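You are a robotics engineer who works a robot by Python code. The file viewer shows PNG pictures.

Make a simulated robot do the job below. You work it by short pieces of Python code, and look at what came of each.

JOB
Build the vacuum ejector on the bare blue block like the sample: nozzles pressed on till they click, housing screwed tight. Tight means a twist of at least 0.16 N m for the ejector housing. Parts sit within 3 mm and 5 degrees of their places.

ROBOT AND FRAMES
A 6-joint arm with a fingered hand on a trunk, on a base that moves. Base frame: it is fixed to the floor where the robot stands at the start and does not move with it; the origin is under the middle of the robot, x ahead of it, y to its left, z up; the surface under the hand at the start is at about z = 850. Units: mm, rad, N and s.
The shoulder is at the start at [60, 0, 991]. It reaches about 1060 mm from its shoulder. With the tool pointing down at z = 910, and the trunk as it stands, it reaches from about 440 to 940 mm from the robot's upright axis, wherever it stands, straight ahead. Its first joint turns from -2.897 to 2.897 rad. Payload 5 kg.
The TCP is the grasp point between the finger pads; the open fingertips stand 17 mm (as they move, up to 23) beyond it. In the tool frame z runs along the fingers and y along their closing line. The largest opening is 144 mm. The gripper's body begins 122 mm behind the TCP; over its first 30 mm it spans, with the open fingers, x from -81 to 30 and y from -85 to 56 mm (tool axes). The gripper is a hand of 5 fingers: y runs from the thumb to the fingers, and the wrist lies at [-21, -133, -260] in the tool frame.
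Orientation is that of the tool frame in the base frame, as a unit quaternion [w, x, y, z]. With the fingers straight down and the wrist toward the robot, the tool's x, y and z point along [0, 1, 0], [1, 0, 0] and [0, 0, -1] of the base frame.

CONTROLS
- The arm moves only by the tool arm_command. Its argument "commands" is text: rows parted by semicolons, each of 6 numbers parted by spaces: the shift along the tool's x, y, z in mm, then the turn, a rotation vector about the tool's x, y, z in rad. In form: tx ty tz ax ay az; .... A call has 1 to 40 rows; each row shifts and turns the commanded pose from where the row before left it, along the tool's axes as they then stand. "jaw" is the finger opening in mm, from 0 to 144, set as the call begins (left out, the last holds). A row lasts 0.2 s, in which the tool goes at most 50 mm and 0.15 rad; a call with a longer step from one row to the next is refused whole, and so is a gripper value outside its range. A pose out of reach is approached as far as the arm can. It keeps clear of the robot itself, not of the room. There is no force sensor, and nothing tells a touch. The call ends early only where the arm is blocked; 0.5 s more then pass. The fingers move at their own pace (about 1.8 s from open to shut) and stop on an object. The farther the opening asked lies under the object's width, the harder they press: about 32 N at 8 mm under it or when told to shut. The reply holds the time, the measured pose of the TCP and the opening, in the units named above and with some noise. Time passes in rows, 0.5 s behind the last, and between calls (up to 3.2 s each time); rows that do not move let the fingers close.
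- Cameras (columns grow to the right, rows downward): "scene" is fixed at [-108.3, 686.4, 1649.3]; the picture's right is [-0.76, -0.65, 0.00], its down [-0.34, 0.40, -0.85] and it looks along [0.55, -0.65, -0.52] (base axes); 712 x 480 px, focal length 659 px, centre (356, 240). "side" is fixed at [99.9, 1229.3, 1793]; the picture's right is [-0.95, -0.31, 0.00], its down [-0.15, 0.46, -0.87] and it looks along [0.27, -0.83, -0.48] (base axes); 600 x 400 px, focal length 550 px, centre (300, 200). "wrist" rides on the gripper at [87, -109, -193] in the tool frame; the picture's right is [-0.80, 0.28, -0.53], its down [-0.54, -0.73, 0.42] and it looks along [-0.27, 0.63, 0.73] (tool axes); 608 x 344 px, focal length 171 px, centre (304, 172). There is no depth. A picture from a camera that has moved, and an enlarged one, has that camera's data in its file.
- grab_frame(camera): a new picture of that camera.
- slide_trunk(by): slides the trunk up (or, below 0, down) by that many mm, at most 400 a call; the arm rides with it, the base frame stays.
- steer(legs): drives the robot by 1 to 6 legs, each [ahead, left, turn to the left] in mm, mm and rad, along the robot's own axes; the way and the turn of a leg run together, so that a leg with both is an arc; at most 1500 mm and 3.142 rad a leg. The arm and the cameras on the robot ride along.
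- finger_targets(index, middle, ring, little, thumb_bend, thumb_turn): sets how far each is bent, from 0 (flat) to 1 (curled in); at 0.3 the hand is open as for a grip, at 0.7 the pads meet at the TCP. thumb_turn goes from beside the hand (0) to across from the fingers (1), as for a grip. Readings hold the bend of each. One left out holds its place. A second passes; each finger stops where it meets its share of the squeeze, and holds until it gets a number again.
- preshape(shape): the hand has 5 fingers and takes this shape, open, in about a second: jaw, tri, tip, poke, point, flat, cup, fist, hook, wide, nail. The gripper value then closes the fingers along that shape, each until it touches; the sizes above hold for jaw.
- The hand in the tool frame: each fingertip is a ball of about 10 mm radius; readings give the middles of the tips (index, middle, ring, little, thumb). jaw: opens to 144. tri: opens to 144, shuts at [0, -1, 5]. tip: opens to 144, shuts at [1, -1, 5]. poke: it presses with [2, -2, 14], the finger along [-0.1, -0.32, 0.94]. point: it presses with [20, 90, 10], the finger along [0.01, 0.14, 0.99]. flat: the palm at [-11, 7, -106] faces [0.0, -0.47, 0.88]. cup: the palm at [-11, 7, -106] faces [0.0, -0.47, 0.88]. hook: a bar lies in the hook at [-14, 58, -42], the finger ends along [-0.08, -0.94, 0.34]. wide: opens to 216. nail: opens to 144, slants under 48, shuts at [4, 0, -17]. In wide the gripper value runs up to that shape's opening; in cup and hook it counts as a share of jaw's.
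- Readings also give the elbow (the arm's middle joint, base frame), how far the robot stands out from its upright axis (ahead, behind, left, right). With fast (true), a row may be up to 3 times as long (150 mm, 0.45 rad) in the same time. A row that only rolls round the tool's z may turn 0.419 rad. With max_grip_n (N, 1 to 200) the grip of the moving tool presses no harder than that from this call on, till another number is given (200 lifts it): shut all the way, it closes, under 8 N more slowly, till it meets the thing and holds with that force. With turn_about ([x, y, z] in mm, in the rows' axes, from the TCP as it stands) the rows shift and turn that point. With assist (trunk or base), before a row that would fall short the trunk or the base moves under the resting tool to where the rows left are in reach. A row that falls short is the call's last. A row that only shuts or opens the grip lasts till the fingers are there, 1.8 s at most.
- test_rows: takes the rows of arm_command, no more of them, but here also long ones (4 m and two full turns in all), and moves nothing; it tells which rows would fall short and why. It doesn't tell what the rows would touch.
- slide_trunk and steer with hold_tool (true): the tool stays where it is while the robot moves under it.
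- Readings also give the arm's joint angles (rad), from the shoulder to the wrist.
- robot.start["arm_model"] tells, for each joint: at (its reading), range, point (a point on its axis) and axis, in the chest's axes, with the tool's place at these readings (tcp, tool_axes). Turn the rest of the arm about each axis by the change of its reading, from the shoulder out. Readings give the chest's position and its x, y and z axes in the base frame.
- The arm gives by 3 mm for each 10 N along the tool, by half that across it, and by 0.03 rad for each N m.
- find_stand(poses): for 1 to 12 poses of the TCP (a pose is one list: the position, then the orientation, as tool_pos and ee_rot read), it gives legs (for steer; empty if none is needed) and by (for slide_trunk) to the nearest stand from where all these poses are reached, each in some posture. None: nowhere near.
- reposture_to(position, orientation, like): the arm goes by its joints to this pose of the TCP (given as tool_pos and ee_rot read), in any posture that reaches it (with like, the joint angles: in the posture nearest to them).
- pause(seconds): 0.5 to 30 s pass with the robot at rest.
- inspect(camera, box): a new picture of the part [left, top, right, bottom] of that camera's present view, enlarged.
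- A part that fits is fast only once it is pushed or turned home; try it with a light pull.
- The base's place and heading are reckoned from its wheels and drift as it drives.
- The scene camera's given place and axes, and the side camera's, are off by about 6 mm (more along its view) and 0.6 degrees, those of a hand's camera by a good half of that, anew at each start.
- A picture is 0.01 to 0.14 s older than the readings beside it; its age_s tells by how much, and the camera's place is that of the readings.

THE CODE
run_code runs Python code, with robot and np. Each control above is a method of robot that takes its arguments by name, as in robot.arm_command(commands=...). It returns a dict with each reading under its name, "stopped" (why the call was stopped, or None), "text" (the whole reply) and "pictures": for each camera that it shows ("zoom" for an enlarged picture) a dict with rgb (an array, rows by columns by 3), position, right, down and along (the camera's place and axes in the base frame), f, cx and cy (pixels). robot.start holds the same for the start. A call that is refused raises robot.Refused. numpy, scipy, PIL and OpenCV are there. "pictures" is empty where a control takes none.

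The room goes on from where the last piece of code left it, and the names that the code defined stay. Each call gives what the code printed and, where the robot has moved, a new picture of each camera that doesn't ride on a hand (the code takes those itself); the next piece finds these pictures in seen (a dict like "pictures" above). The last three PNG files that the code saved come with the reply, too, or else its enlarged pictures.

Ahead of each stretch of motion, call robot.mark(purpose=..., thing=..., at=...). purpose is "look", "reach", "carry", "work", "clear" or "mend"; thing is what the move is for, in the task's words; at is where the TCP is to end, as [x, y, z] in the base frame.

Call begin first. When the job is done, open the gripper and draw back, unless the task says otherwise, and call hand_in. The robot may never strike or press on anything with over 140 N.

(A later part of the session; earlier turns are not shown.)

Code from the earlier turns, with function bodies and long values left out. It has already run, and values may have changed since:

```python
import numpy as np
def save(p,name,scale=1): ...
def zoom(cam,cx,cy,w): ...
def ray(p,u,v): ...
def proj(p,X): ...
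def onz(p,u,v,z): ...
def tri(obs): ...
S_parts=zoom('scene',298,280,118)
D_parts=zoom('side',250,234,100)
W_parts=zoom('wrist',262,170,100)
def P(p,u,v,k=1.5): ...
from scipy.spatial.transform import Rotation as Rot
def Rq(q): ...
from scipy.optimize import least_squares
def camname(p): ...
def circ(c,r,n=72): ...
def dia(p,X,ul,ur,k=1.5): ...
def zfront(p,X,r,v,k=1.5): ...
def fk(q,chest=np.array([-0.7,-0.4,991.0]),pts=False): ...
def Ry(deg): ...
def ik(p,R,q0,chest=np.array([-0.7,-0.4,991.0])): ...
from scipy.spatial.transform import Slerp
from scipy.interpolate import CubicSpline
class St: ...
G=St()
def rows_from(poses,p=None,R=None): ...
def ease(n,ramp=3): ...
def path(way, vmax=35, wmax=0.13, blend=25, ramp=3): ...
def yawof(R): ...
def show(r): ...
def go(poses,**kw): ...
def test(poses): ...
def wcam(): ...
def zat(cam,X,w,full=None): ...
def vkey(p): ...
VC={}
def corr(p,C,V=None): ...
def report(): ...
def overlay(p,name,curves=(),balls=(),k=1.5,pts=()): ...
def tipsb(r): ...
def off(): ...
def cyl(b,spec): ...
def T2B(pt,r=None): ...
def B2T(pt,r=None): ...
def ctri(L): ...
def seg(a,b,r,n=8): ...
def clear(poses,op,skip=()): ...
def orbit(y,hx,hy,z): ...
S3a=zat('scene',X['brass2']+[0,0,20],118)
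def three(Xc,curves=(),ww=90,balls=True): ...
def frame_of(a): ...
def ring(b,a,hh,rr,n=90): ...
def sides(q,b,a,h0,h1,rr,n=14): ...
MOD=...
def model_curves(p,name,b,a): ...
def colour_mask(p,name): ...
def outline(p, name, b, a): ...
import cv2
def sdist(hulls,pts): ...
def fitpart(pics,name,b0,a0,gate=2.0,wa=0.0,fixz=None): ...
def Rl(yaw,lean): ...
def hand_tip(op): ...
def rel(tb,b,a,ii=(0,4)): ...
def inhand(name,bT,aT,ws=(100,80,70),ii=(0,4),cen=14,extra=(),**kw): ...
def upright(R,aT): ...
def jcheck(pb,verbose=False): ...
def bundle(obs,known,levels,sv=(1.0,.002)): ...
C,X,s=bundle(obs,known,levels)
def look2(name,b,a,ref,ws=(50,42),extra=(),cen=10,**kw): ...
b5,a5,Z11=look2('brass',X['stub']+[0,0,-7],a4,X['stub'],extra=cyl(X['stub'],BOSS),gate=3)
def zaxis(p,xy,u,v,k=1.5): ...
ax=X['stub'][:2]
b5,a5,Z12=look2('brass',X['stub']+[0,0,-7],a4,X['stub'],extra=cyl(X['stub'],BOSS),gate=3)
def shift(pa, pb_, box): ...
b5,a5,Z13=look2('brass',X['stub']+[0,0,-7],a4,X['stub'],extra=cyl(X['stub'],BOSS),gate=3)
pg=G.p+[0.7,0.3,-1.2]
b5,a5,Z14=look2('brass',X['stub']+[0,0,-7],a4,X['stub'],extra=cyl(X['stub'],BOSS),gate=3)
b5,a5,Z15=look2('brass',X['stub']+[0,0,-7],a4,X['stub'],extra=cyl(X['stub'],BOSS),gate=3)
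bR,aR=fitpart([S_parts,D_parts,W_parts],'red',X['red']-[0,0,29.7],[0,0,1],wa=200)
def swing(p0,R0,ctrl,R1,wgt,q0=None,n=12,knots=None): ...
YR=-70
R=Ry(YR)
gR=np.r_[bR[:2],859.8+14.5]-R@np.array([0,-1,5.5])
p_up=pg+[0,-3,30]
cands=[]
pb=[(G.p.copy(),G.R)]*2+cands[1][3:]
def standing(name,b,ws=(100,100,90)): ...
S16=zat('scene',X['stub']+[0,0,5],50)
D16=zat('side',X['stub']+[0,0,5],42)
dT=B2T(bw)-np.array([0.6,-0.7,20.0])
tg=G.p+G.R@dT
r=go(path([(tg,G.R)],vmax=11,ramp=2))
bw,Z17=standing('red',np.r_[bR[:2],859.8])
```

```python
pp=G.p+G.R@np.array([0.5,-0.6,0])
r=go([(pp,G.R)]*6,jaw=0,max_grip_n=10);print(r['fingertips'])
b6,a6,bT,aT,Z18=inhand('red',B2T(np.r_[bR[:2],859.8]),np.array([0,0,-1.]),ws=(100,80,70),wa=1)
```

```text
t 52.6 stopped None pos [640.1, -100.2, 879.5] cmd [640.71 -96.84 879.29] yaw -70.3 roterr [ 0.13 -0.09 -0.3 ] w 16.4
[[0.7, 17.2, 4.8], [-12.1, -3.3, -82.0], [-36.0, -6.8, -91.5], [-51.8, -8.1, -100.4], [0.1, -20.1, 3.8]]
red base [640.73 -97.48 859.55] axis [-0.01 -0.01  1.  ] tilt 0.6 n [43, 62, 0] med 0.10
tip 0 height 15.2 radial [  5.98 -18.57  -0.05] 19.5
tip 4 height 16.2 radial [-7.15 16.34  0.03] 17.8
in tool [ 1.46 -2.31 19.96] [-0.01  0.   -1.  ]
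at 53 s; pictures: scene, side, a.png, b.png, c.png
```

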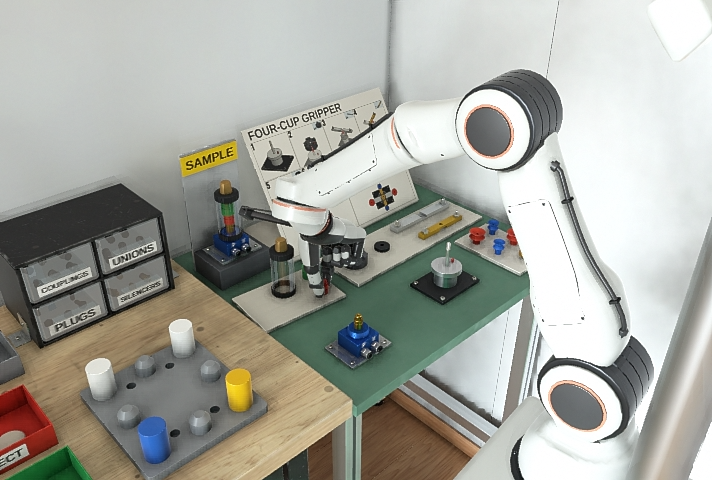

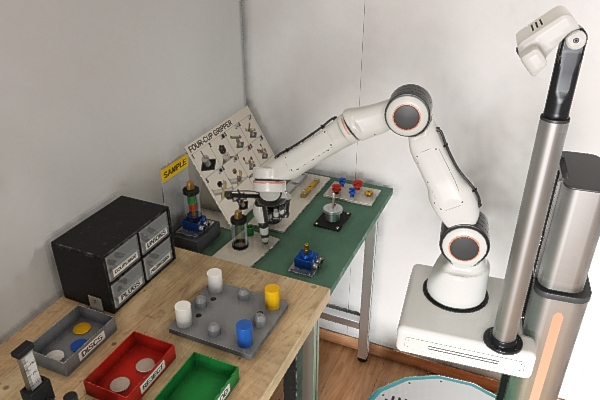

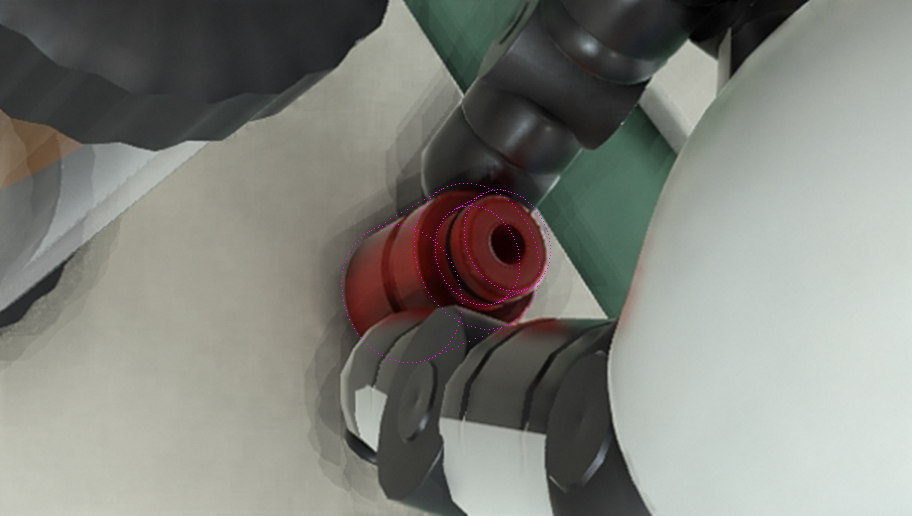

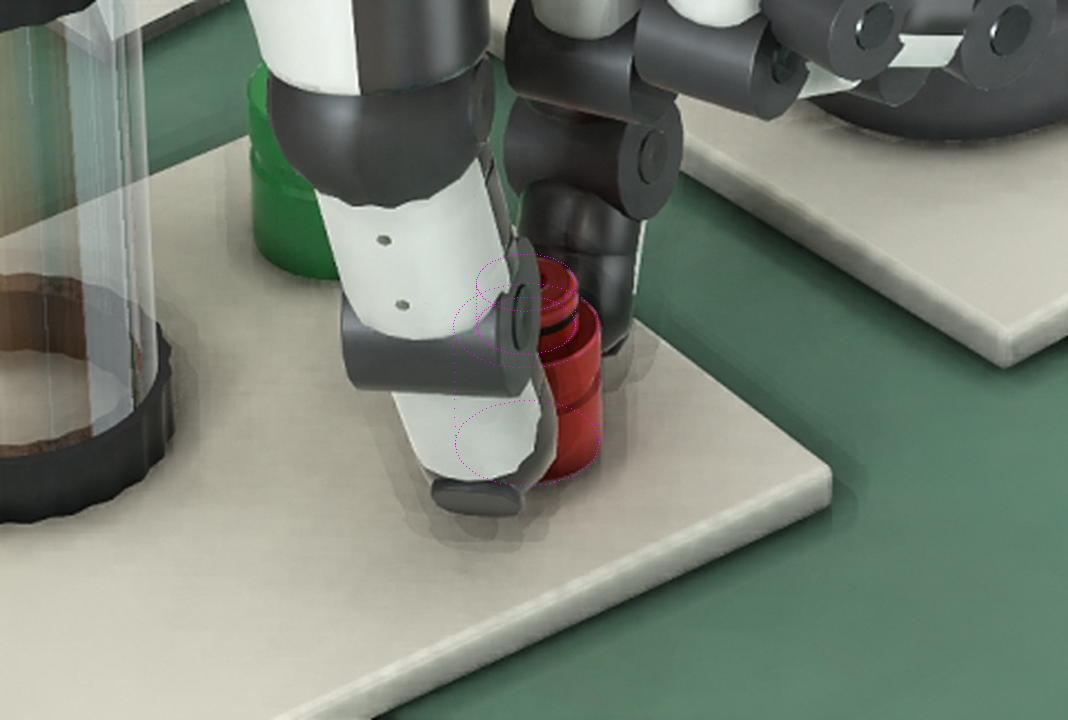

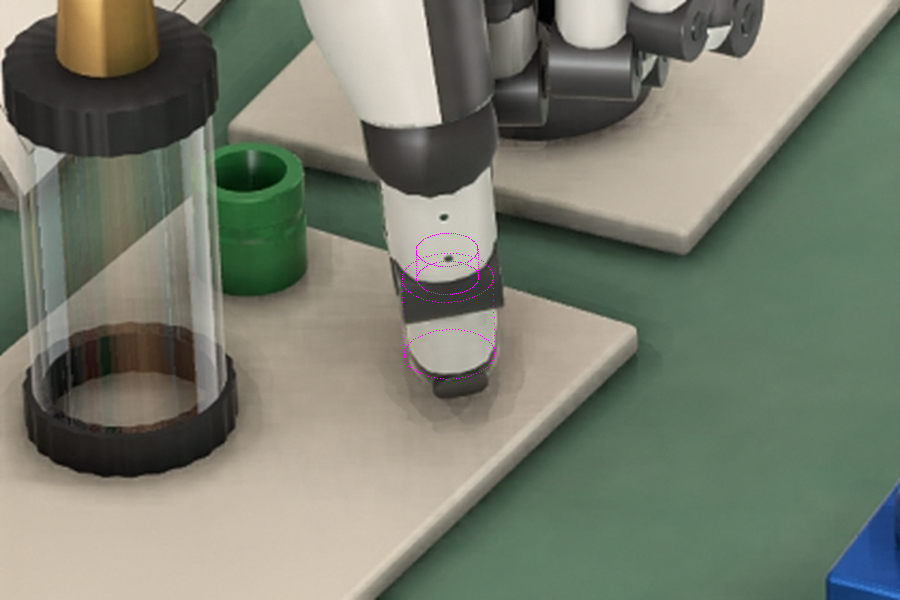

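```python
RP=Ry(22);btop=X['stub']+[0,0,-8+27.8]
hov=btop+[0,0,4]-RP@np.array([0.8,-1.5,20.0])
p_up=G.p+[0,0,22];cands=[]
for wgt in (0,0.4):
    way=[(p_up,G.R)]+swing(p_up,G.R,[[590,-76,950],[525,-44,972],hov+[0,0,14]],RP,wgt)+[(hov,RP)]
    pb=path(way,vmax=26,wmax=0.125,blend=14);c_=clear(pb,18,skip=['red'])
    print(wgt,len(pb),jcheck(pb),{k_:v for k_,v in c_.items() if v<50},max(np.degrees(np.arccos(-R_[2,2])) for p,R_ in pb));cands.append(pb)
```

```text
0 18 (array([0.04, 0.07, 0.  , 0.06, 0.23, 0.09, 0.33]), np.float64(0.0), array([ 0.29, -0.22,  0.  ,  2.38,  0.57,  0.68, -1.4 ])) {'housing': 24.5, 'green': 20.6, 'brass': 9.2, 'block': 29.2} 9.184318955970696e-05
0.4 18 (array([0.03, 0.06, 0.  , 0.05, 0.15, 0.05, 0.25]), np.float64(0.0), array([ 0.29, -0.22,  0.  ,  2.38,  0.57,  0.68, -1.4 ])) {'housing': 24.5, 'green': 20.6, 'brass': 9.2, 'block': 29.2} 9.595929377706543
at 53 s; pictures: none, as the robot has not moved
```

```python
robot.mark(purpose='carry',thing='red nozzle',at=hov.tolist())
r=go(cands[1]);print(r['fingertips'])
UP=np.array([0,0,1.])
brass_c=[ring(X['stub']-[0,0,8],UP,hh,rr) for hh,rr in ((19.7,7.9),(27.8,4.5))]
def wreg(p,pairs):
    # register a wrist view by a shift, from landmarks (name,u,v in a picture enlarged 2x)
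    VC.pop(vkey(p),None)
    def f(x):
        V={vkey(p):np.r_[x,0,0,0]};return np.r_[np.concatenate([proj(corr(p,C,V),X[n])-[(u+.5)/2,(v+.5)/2] for n,u,v in pairs])/.5,x/1.5]
    s_=least_squares(f,np.zeros(3));VC[vkey(p)]=np.r_[s_.x,0,0,0];print('view shift',s_.x,'res',s_.fun[:-3]*.5)
b7,a7,Z19=look2('red',btop+[0,0,4],UP,btop,ws=(56,48),extra=brass_c,gate=3)
W19=zat('wrist',X['stub']+[0,0,-10],150);overlay(W19,'a.png',model_curves(W19,'red',b7,a7),k=2,pts=[X[n] for n in('scr1','scr2','scr3','scr4')]+[b7+a7*29.7])
```

```text
t 57.3 stopped None pos [485.1, -26.8, 951.8] cmd [485.75 -24.52 949.85] yaw 21.9 roterr [-0.03  0.16 -0.14] w 16.9
[[0.7, 17.2, 4.8], [-12.4, -2.9, -83.5], [-34.9, -6.7, -92.1], [-52.1, -6.5, -99.8], [0.1, -20.1, 3.8]]
red base [485.07 -27.51 931.29] axis [-0.03  0.05  1.  ] tilt 3.4 n [184, 103, 86, 46] med 0.10
base - ref [ 1.02 -3.17  5.44]
at 57 s; pictures: scene, side, b.png, c.png, a.png
```

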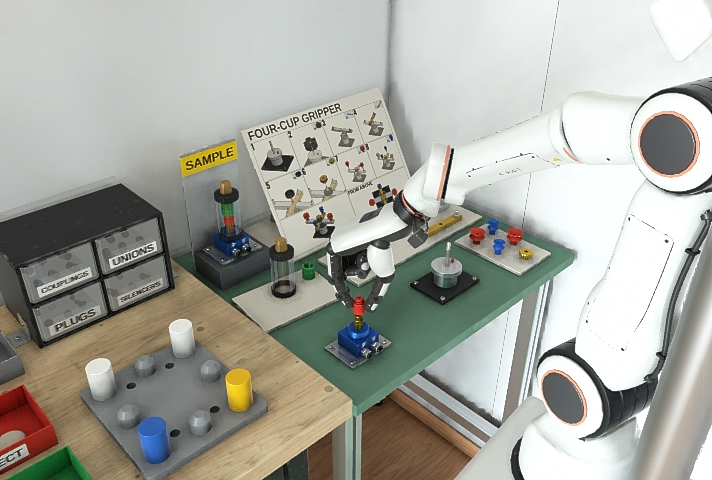

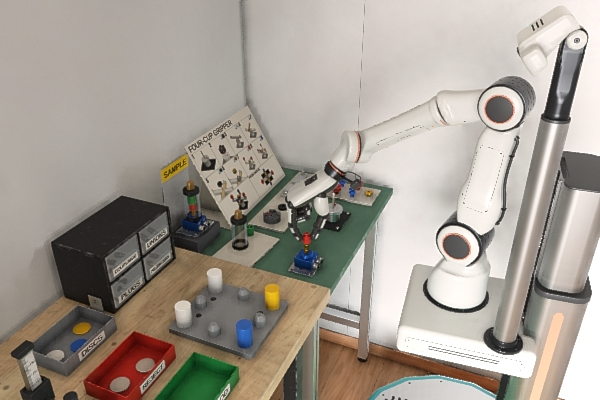

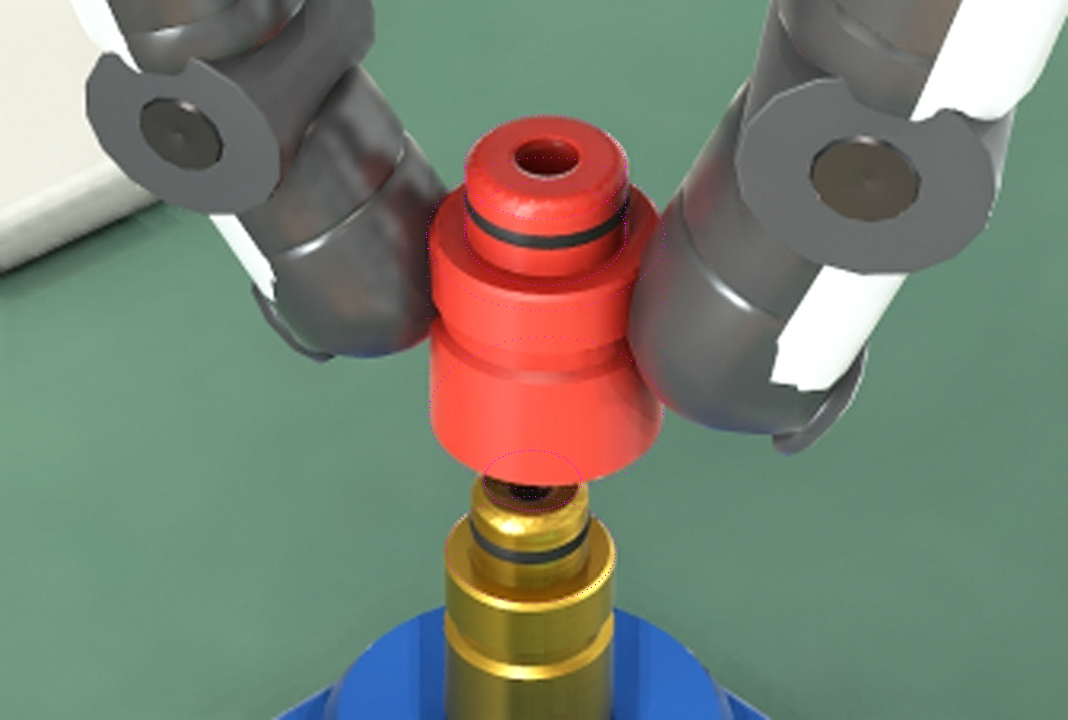

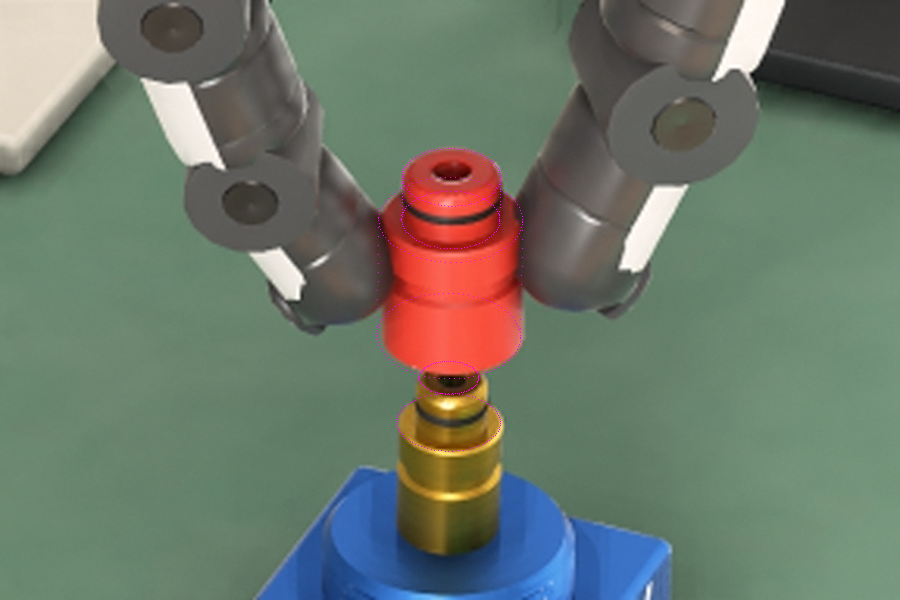

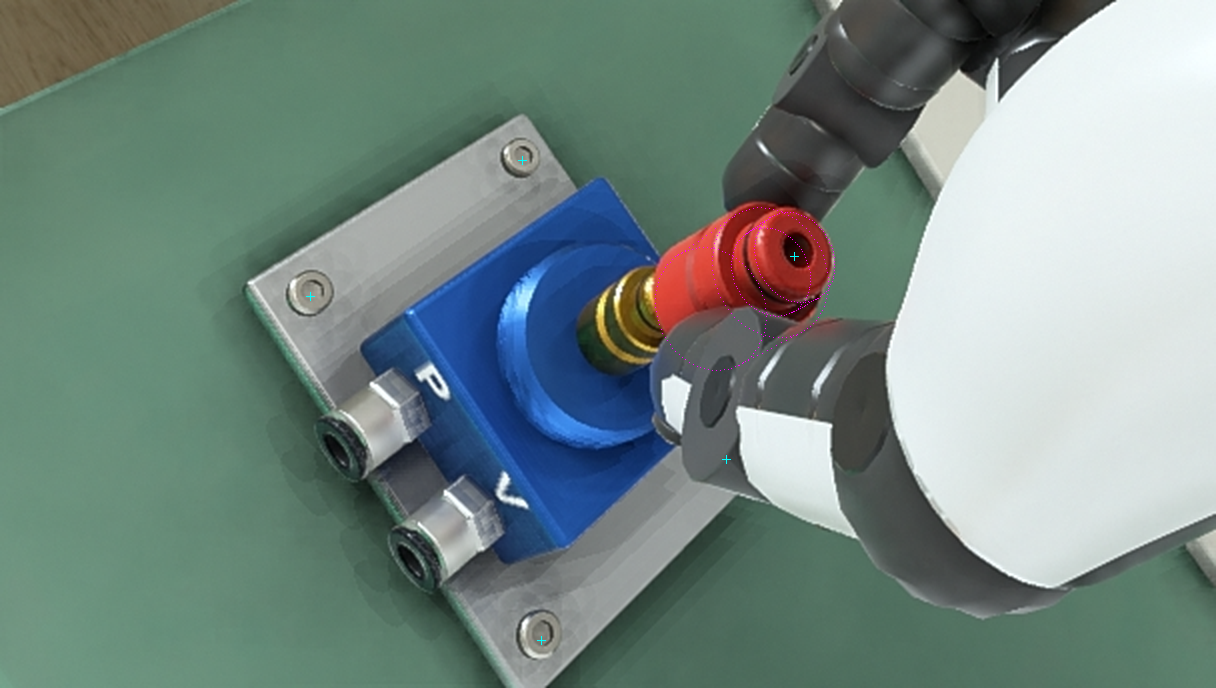

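```python
wreg(W19,[('scr1',522,156),('scr2',313,291),('scr3',541,633)])
top,e=ctri([P(W19,796,249,2),P(Z19[0],547,157),P(Z19[1],452,171)]);print(top,e,top-btop)
print('brass top',zaxis(S16,ax,533,222),ctri([P(Z19[0],529,489),P(Z19[1],451,380)]))
W19b=zat('wrist',top-[0,0,15],70)
def outline(p,name,b,a):
    q=corr(p,C);hulls=[]
    for i,(h0,h1,rr) in enumerate(MOD[name]):
        ct=1.1 if (i==1 and name in('brass','red')) else .5
        pts=np.r_[ring(b,a,h0,rr-.5,60),ring(b,a,h0+.5,rr,60),ring(b,a,h1-ct,rr,60),ring(b,a,h1,rr-ct,60)]
        hulls.append(cv2.convexHull(proj(q,pts).astype(np.float32))[:,0,:])
    return hulls
MOD['red']=[(0,22,10.9),(22,30,7.4)];MOD['brass']=[(0,20,7.9),(20,28,5.4)];MOD['green']=[(0,28,13.9)]
b7,a7=fitpart([W19b,W19]+Z19,'red',top-[0,0,30],UP);print(b7-btop,b7+30*a7-btop)
bb_,ab_=fitpart([S16,D16,W19],'brass',X['stub']-[0,0,8],UP);print(bb_-X['stub'],bb_+28*ab_-btop)
overlay(W19b,'a.png',model_curves(W19b,'red',b7,a7),k=2)
```

```text
view shift [ 0.2   0.76 -1.56] res [ 0.38  0.04 -0.69  0.18  0.36 -0.17]
[484.12 -25.96 962.01] [0.09, 0.08, 0.07] [ 0.07 -1.62 36.16]
brass top (np.float64(925.4), 0.23) (array([483.15, -22.86, 926.31]), [0.16, 0.16])
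red base [483.86 -26.62 931.79] axis [0.03 0.02 1.  ] tilt 2.0 n [121, 56, 178, 96, 82, 44] med 0.11
[-0.19 -2.28  5.94] [ 0.54 -1.56 35.92]
brass base [484.18 -24.64 898.66] axis [-0.04  0.06  1.  ] tilt 4.2 n [120, 83, 8] med 0.07
[ 0.12 -0.3  -7.39] [-0.9   1.51  0.73]
at 57 s; pictures: a.png
```

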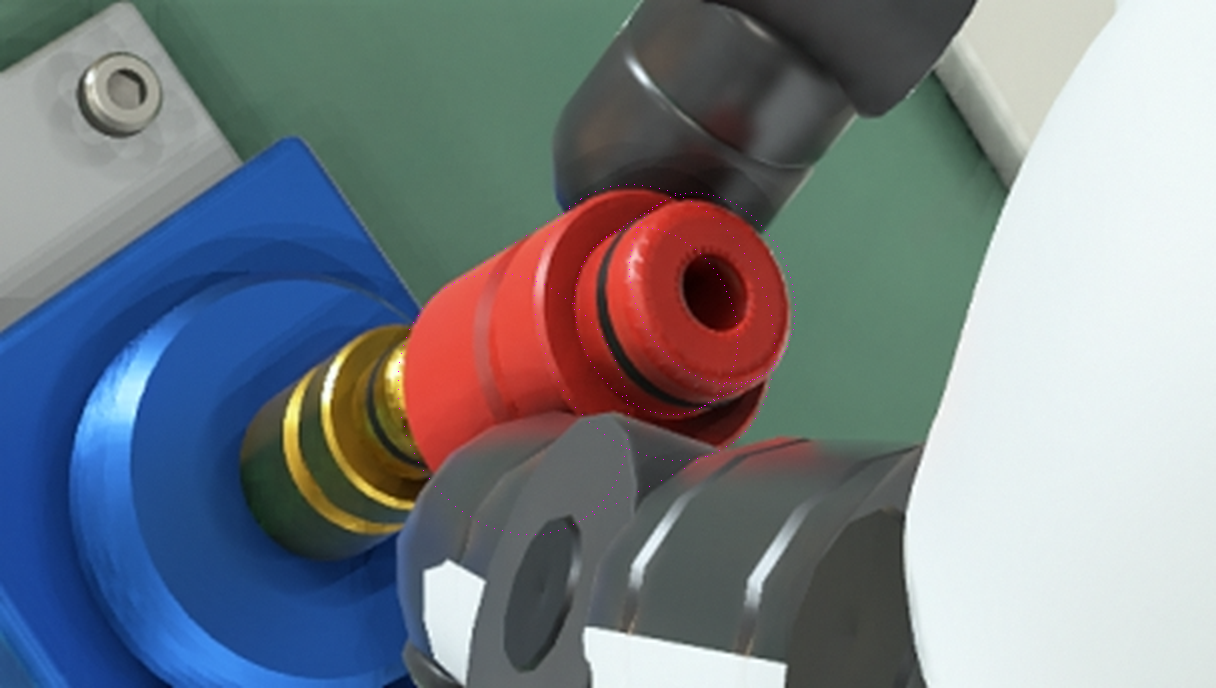

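```python
Wb=zat('wrist',X['stub']+[0,0,5],36)
b_=X['stub']-[0,0,8]
overlay(Wb,'a.png',[ring(b_,UP,hh,rr,200) for hh,rr in ((0.3,7.9),(19.7,7.7),(20,5.4),(27,5.2),(0,18.2))],k=2)
Sb=zat('scene',X['stub']+[0,0,10],36);Db=zat('side',X['stub']+[0,0,10],30)
for z,n in ((Sb,'b.png'),(Db,'c.png')): overlay(z,n,[ring(b_,UP,hh,rr,200) for hh,rr in ((0.3,7.9),(19.7,7.7),(20,5.4),(28,2))],k=1.5)
```

```text
at 57 s; pictures: a.png, b.png, c.png
```

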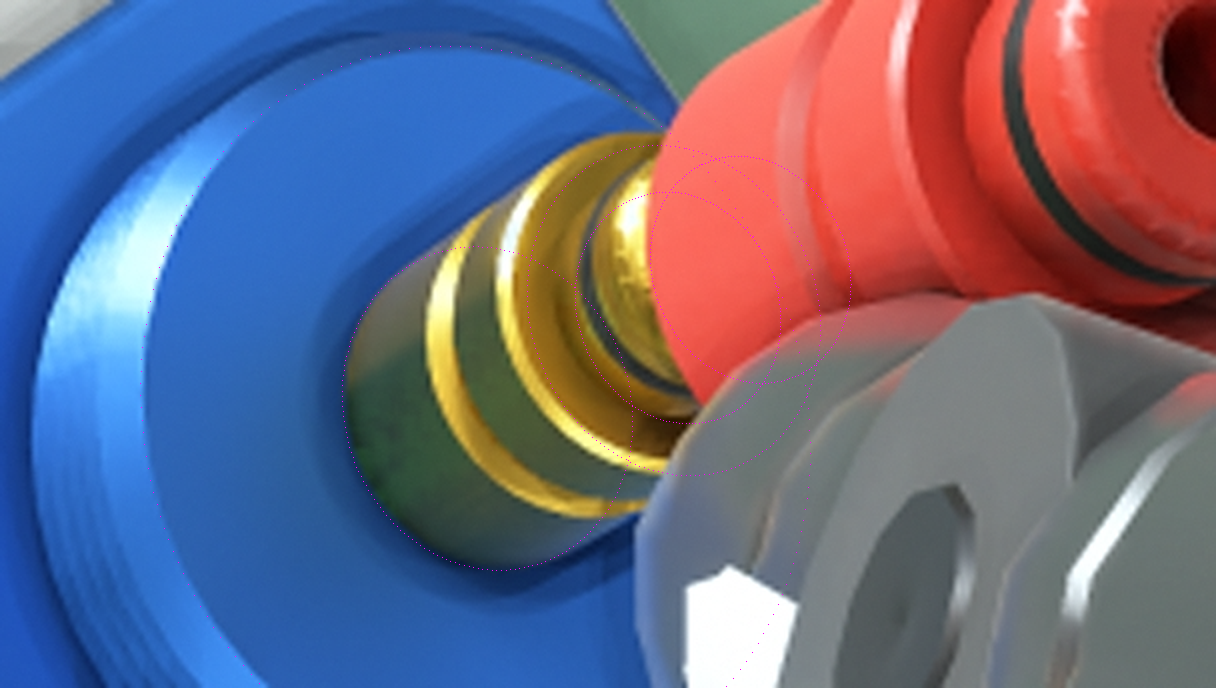

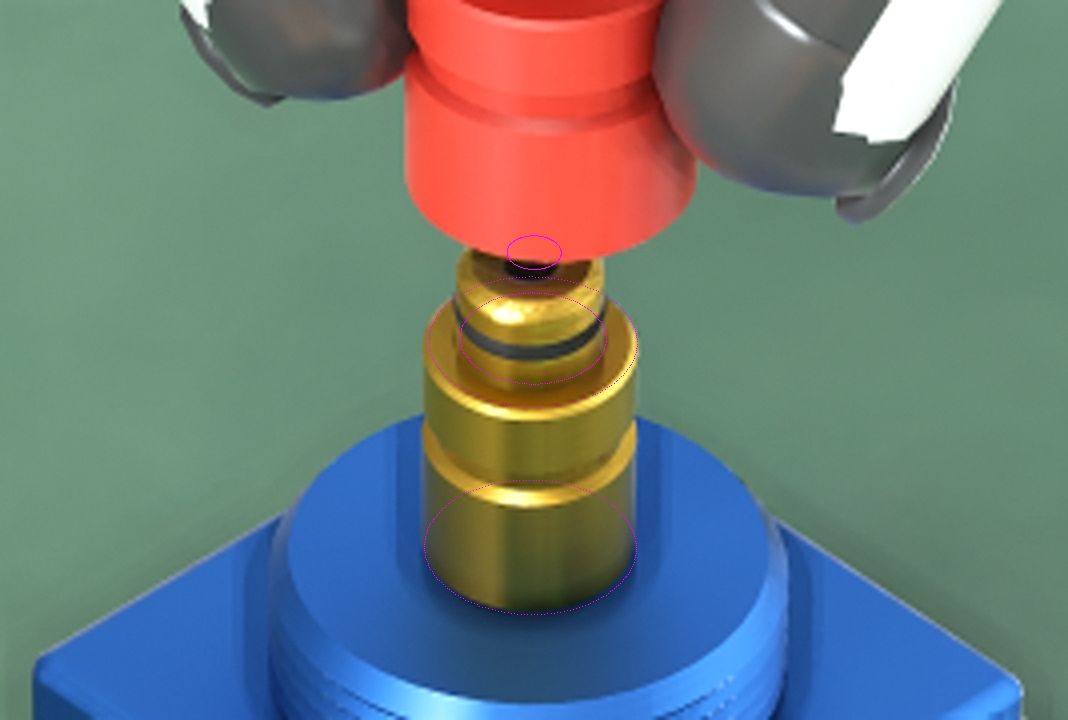

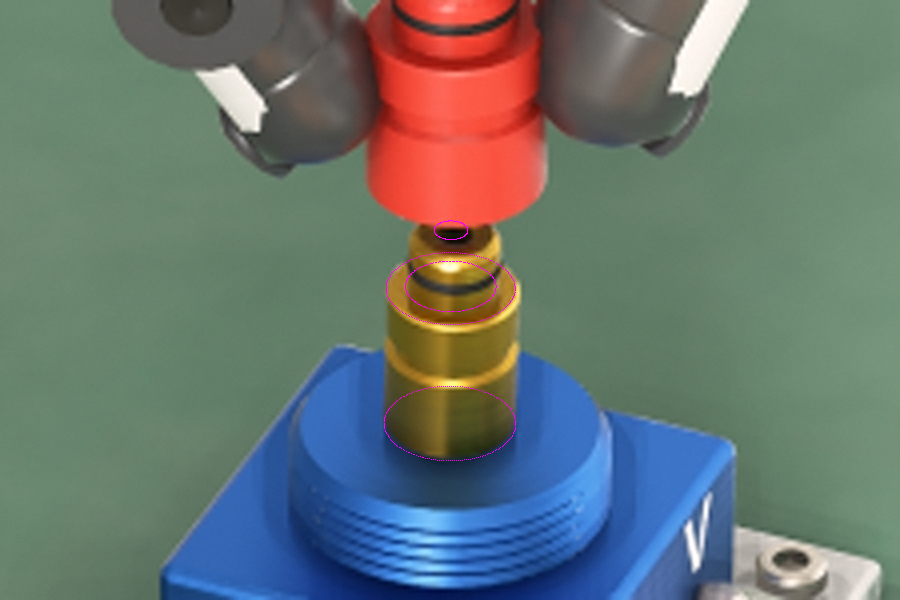

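```python
for nm,z,u,v in (('first press',Z11[0],531,184),('press2',Z12[0],531,188),('released',Z13[0],532,197),('press3',Z14[0],534,197),('pull',Z15[0],541,203),('after',S16,533,222)):
    uv=proj(corr(z,C),X['stub']+[0,0,20])*1.5-.5;k_=np.linalg.norm(X['stub']-z['position'])/z['f']/1.5
    print(nm,(np.array([u,v])-uv)*k_)
print('released->after',shift(Z13[0],S16,(465,160,600,300)),shift(Z13[1],D16,(405,170,490,250)))
print('foot',shift(Z13[0],S16,(435,440,635,530)),shift(Z13[1],D16,(388,340,515,405)))
print('foot under pull',shift(Z13[0],Z15[0],(435,460,605,530)),'foot under press',shift(Z13[0],Z14[0],(435,460,605,530)),'before release',shift(Z13[0],Z12[0],(435,460,605,530)))
```

```text
first press [-0.76 -1.06]
press2 [-0.76 -0.73]
released [-0.68  0.03]
press3 [-0.51  0.03]
pull [0.08 0.54]
after [-0.24  0.52]
released->after (np.float64(0.5), np.float64(0.68), 0.92) (np.float64(0.93), np.float64(0.33), 0.9)
foot (np.float64(-0.17), np.float64(-0.27), 0.96) (np.float64(-0.16), np.float64(-0.41), 0.88)
foot under pull (np.float64(-0.14), np.float64(-0.14), 0.98) foot under press (np.float64(-0.07), np.float64(0.03), 0.99) before release (np.float64(0.16), np.float64(-0.13), 0.97)
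at 57 s; pictures: none, as the robot has not moved
```

```python
sp=btop+[-0.6,1.2,0]
d=sp+[0,0,1.3]-np.array([b7[0],b7[1]+0.2,b7[2]]);print(d)
r=go([(G.p+d*[.6,.6,.4],G.R),(G.p+d,G.R)])
def findscrews(p,names=('scr1','scr2','scr3','scr4')):
    # locate the plate's screws by matching against the registered view W19
    out=[];B=cv2.cvtColor(np.asarray(p['rgb']),cv2.COLOR_RGB2GRAY).astype(np.float32);A=cv2.cvtColor(np.asarray(REF['rgb']),cv2.COLOR_RGB2GRAY).astype(np.float32)
    VC.pop(vkey(p),None)
    for n in names:
        ua=proj(corr(REF,C),X[n]);ub=proj(corr(p,C),X[n])
        sc=(p['f']/((X[n]-p['position'])@p['along']))/(REF['f']/((X[n]-REF['position'])@REF['along']))
        hs=14;M=np.array([[1/sc,0,ua[0]-.5-hs/sc],[0,1/sc,ua[1]-.5-hs/sc]],np.float32);T=cv2.warpAffine(A,M,(2*hs+1,2*hs+1),flags=cv2.INTER_LINEAR|cv2.WARP_INVERSE_MAP)
        x0,y0=int(ub[0])-hs-12,int(ub[1])-hs-12
        if x0<0 or y0<0 or x0+2*hs+25>B.shape[1] or y0+2*hs+25>B.shape[0]: continue
        res=cv2.matchTemplate(B[y0:y0+2*hs+25,x0:x0+2*hs+25],T,cv2.TM_CCOEFF_NORMED);_,m,_,(x,y)=cv2.minMaxLoc(res)
        if m<.8 or min(x,y)<1 or max(x,y)>23: continue
        f=lambda a,b,c:(a-c)/(2*(a-2*b+c))
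        out.append((n,(x0+x+f(*res[y,x-1:x+2])+hs+.5)*2-.5,(y0+y+f(*res[y-1:y+2,x])+hs+.5)*2-.5))
    return out
REF=W19
def look3(name,b,a,ref,extra=(),ws=(56,48),cen=12,**kw):
    W=zat('wrist',X['stub']+[0,0,-14],165);sc_=findscrews(W,('scr1','scr2','scr3'));print([s_[0] for s_ in sc_]);wreg(W,sc_)
    c=b+a*cen;Z=[zat('wrist',c,80),zat('scene',c,ws[0]),zat('side',c,ws[1]),zat('scene',c,118),zat('side',c,100)]
    b,a=fitpart(Z,name,b,a,**kw)
    for z,n in zip(Z[:3],'abc'): overlay(z,n+'.png',model_curves(z,name,b,a)+list(extra),k=2 if n=='a' else 1.5)
    print('base - ref',b-ref,'top - axis',(b+a*MOD[name][-1][1]-X['stub'])[:2]);return b,a,Z
b8,a8,Z20=look3('red',b7+d,a7,sp)
```

```text
[-0.41  3.28 -4.64]
t 58.3 stopped None pos [484.7, -24.2, 946.1] cmd [485.34 -21.24 945.21] yaw 21.9 roterr [ 0.13  0.19 -0.14] w 16.0
['scr1', 'scr2', 'scr3']
view shift [ 0.25  0.22 -0.66] res [-0.11 -0.13 -0.01  0.06  0.12  0.06]
red base [483.6  -22.96 926.65] axis [0.02 0.02 1.  ] tilt 1.6 n [110, 166, 98, 78, 47] med 0.09
base - ref [0.15 0.18 0.8 ] top - axis [0.07 2.01]
at 58 s; pictures: scene, side, a.png, b.png, c.png
```

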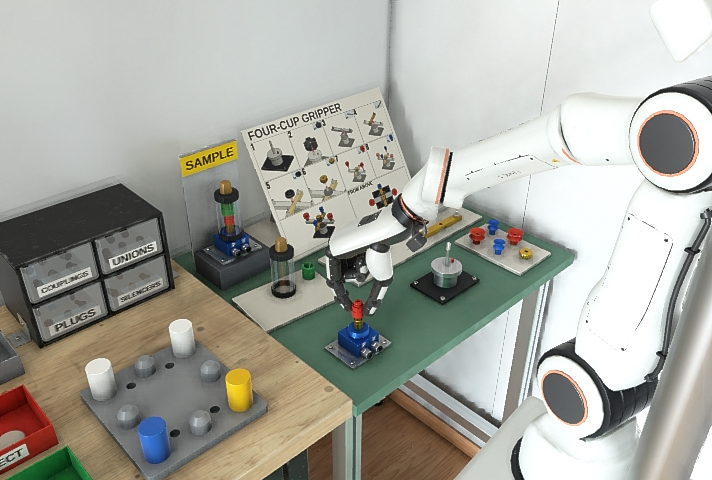

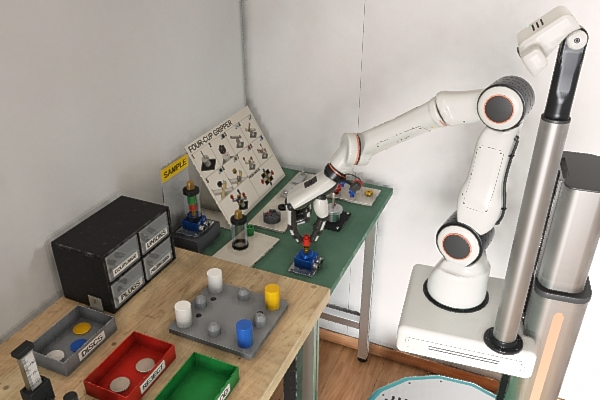

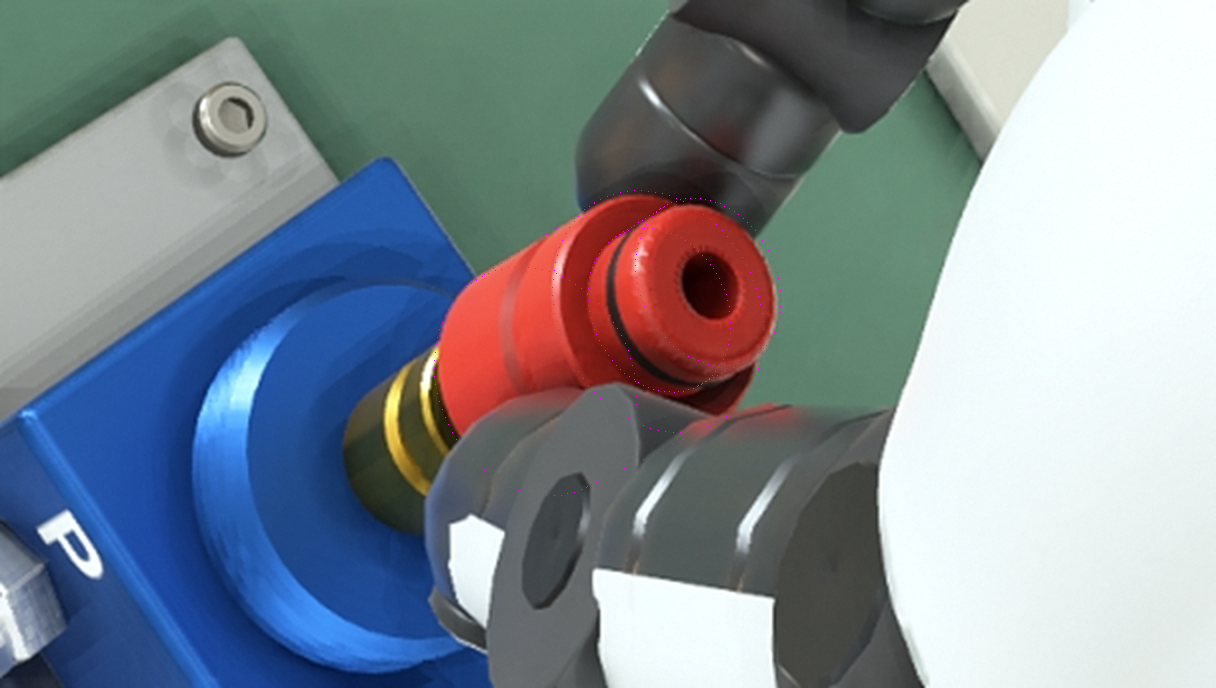

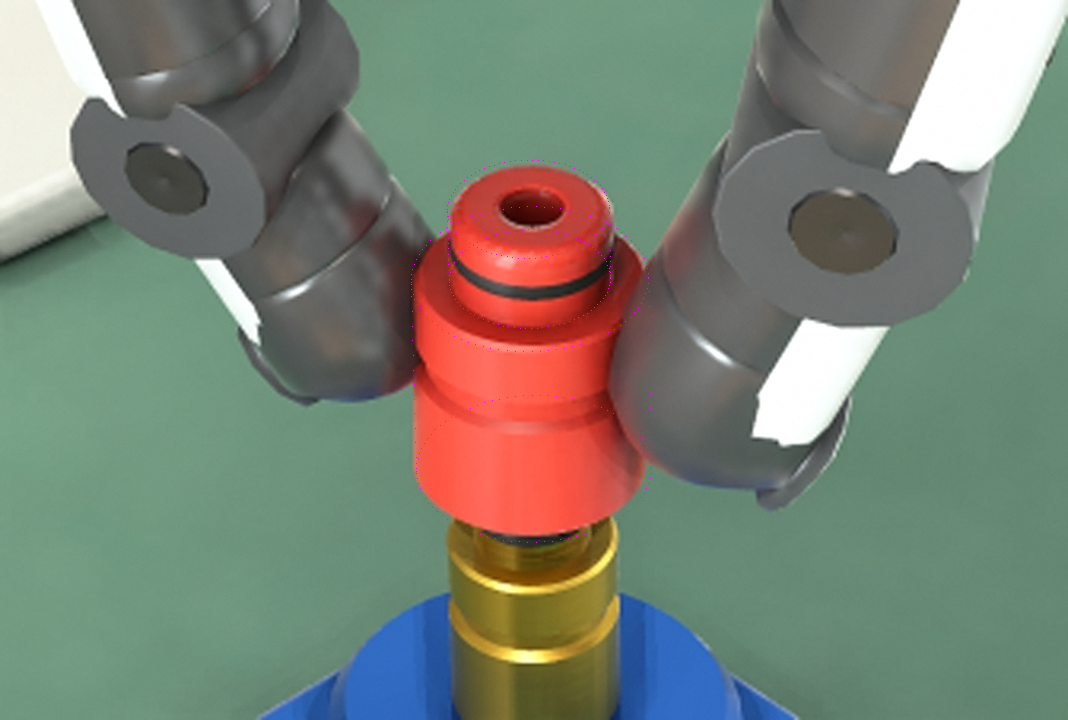

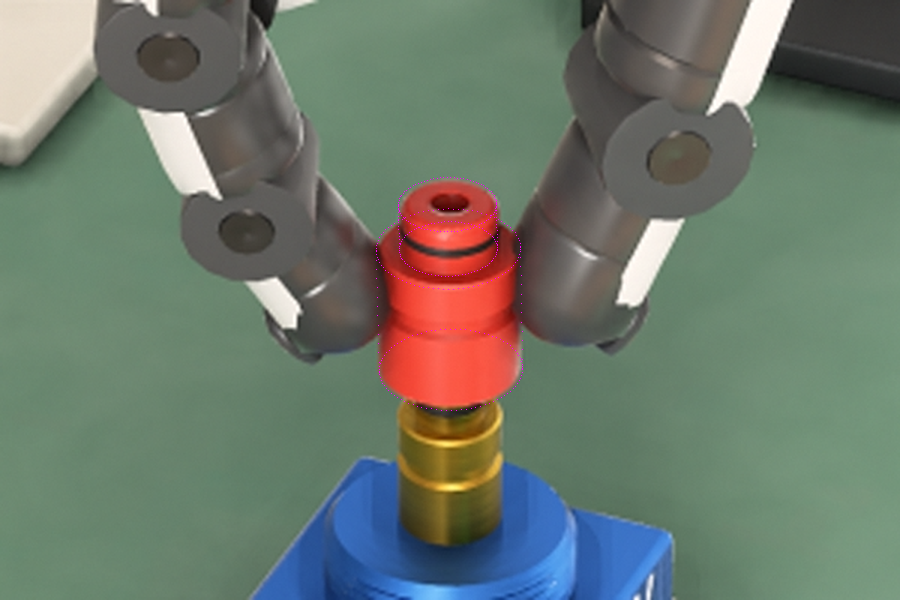

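```python
p0=G.p.copy();red_home=btop+[0,0,-7.8]
robot.mark(purpose='work',thing='red nozzle',at=(p0+[0.3,-1.6,-9]).tolist())
r=go([(p0+v,G.R) for v in ([0,0,-1.3],[0,-0.2,-2.8],[0.1,-0.6,-4.3],[0.2,-1.1,-5.8],[0.3,-1.5,-7.0])]);print(r['fingertips'])
b8,a8,Z21=look3('red',btop+[0,0,-3],UP,red_home,gate=3)
```

```text
t 59.5 stopped None pos [484.8, -24.4, 941.4] cmd [485.64 -22.74 938.21] yaw 21.9 roterr [ 0.    0.   -0.08] w 16.9
[[0.7, 17.2, 4.8], [-12.4, -2.9, -83.5], [-34.9, -6.7, -92.1], [-52.1, -6.5, -99.8], [1.7, -20.1, 4.0]]
['scr1', 'scr2', 'scr3']
view shift [ 0.38 -1.14 -1.  ] res [ 0.08 -0.2  -0.21  0.07  0.15  0.05]
red base [483.97 -23.31 923.28] axis [0.01 0.   1.  ] tilt 0.9 n [108, 172, 110, 79, 44] med 0.10
base - ref [-0.08  1.03  5.23] top - axis [0.37 1.12]
at 60 s; pictures: scene, side, a.png, b.png, c.png
```

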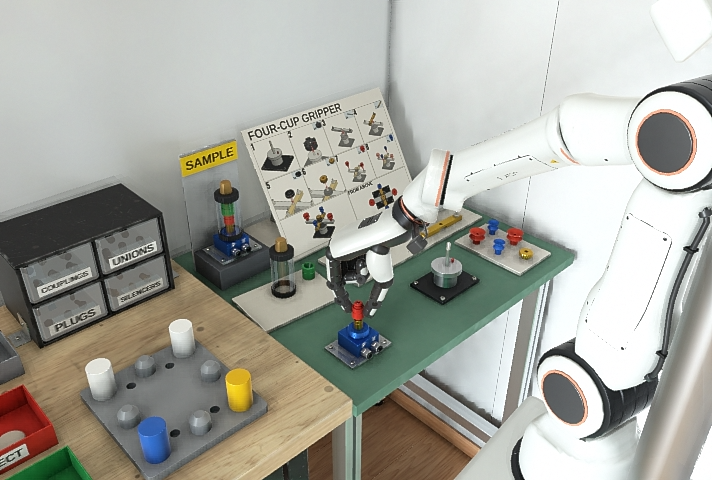

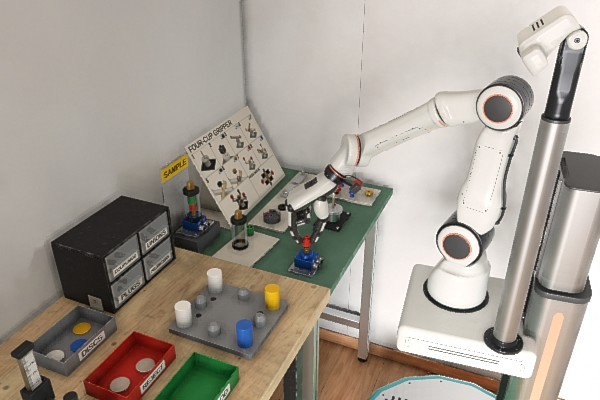

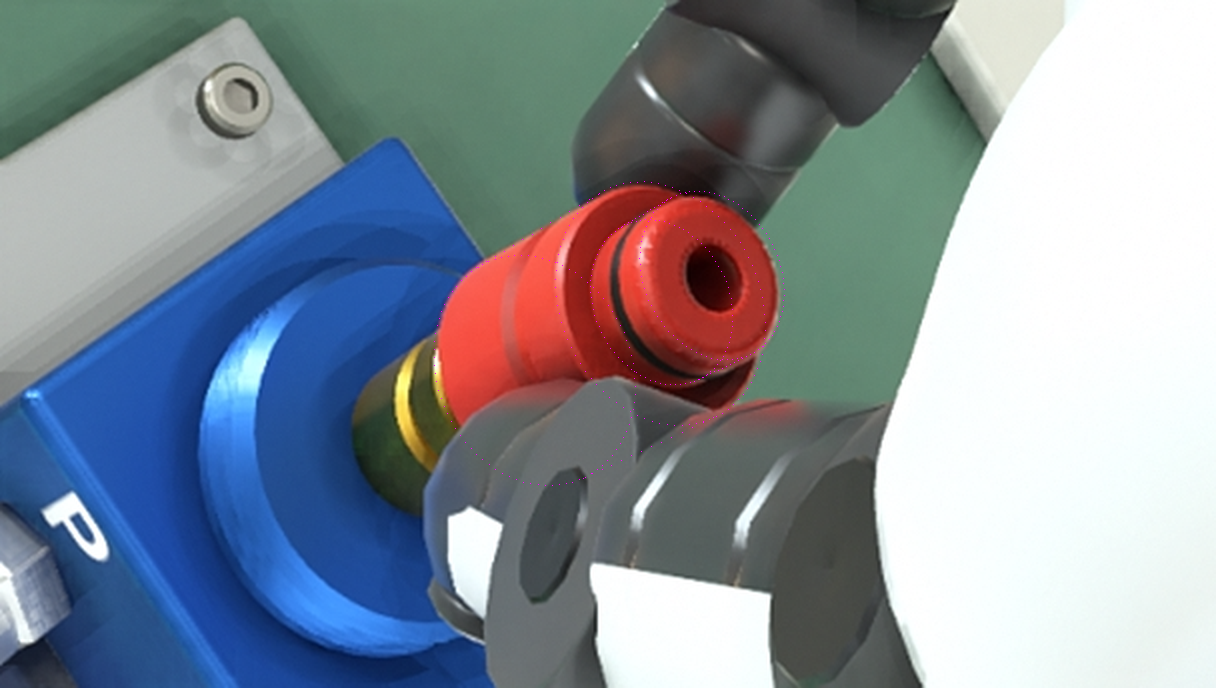

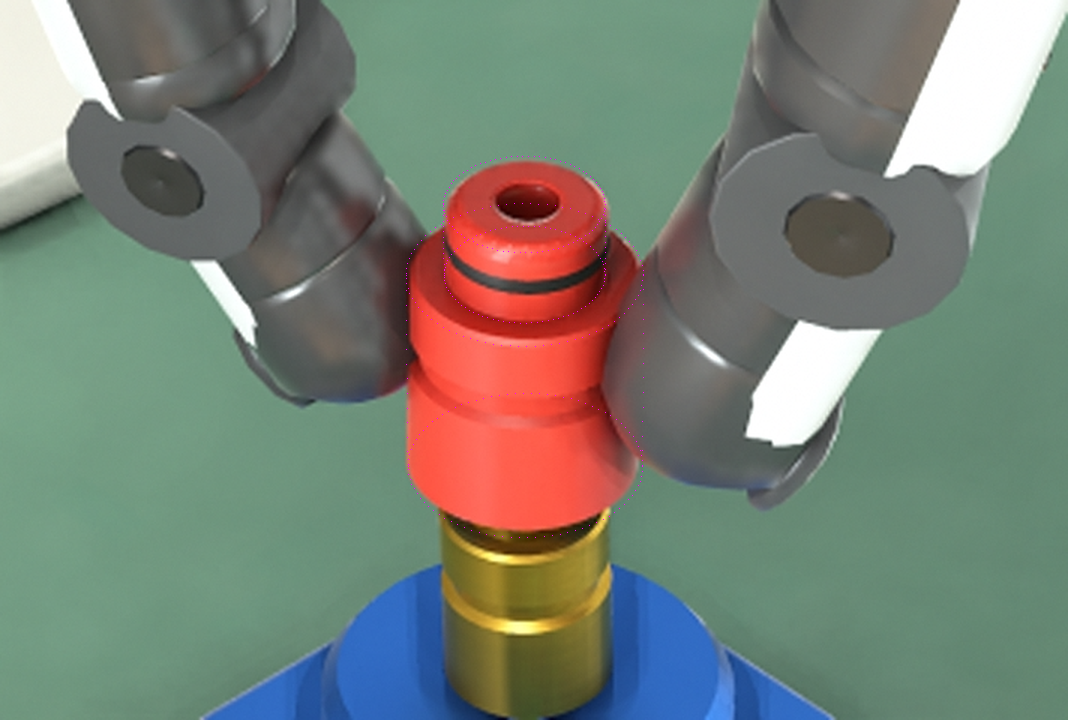

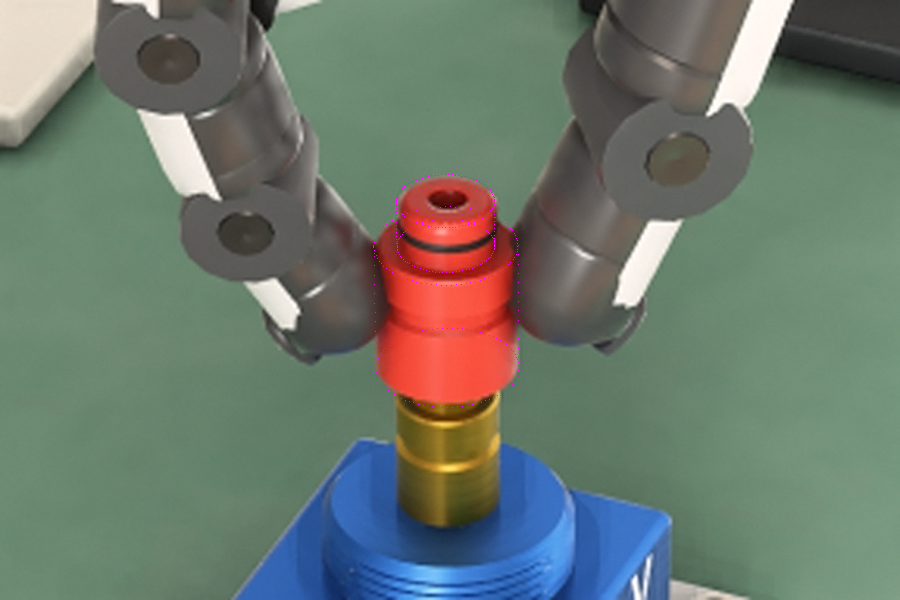

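```python
p0=G.p.copy()
r=go([(p0+v,G.R) for v in ([0,-0.3,0],[0,-0.6,-1],[-0.1,-0.9,-3],[-0.2,-1,-5],[-0.2,-1,-7],[-0.2,-1,-9],[-0.2,-1,-11],[-0.2,-1,-12],[-0.2,-1,-12])],jaw=0,max_grip_n=26);print(r['fingertips'])
b8,a8,Z22=look3('red',red_home+[0,0,0.5],UP,red_home,gate=3)
```

```text
t 61.4 stopped None pos [486.5, -25.4, 935.0] cmd [485.44 -23.74 926.21] yaw 21.9 roterr [-0.06 -0.09 -0.08] w 16.6
[[0.1, 16.1, 4.7], [-12.4, -2.9, -83.5], [-35.0, -5.4, -92.1], [-53.2, -7.0, -100.2], [1.0, -19.2, 3.4]]
['scr1', 'scr2', 'scr3']
view shift [ 0.31 -0.55 -0.6 ] res [-0.04 -0.03 -0.21  0.02  0.25 -0.01]
red base [484.25 -24.5  917.94] axis [0.04 0.02 1.  ] tilt 2.4 n [108, 165, 93, 79, 46] med 0.08
base - ref [ 0.19 -0.15 -0.11] top - axis [1.32 0.36]
at 61 s; pictures: scene, side, a.png, b.png, c.png
```

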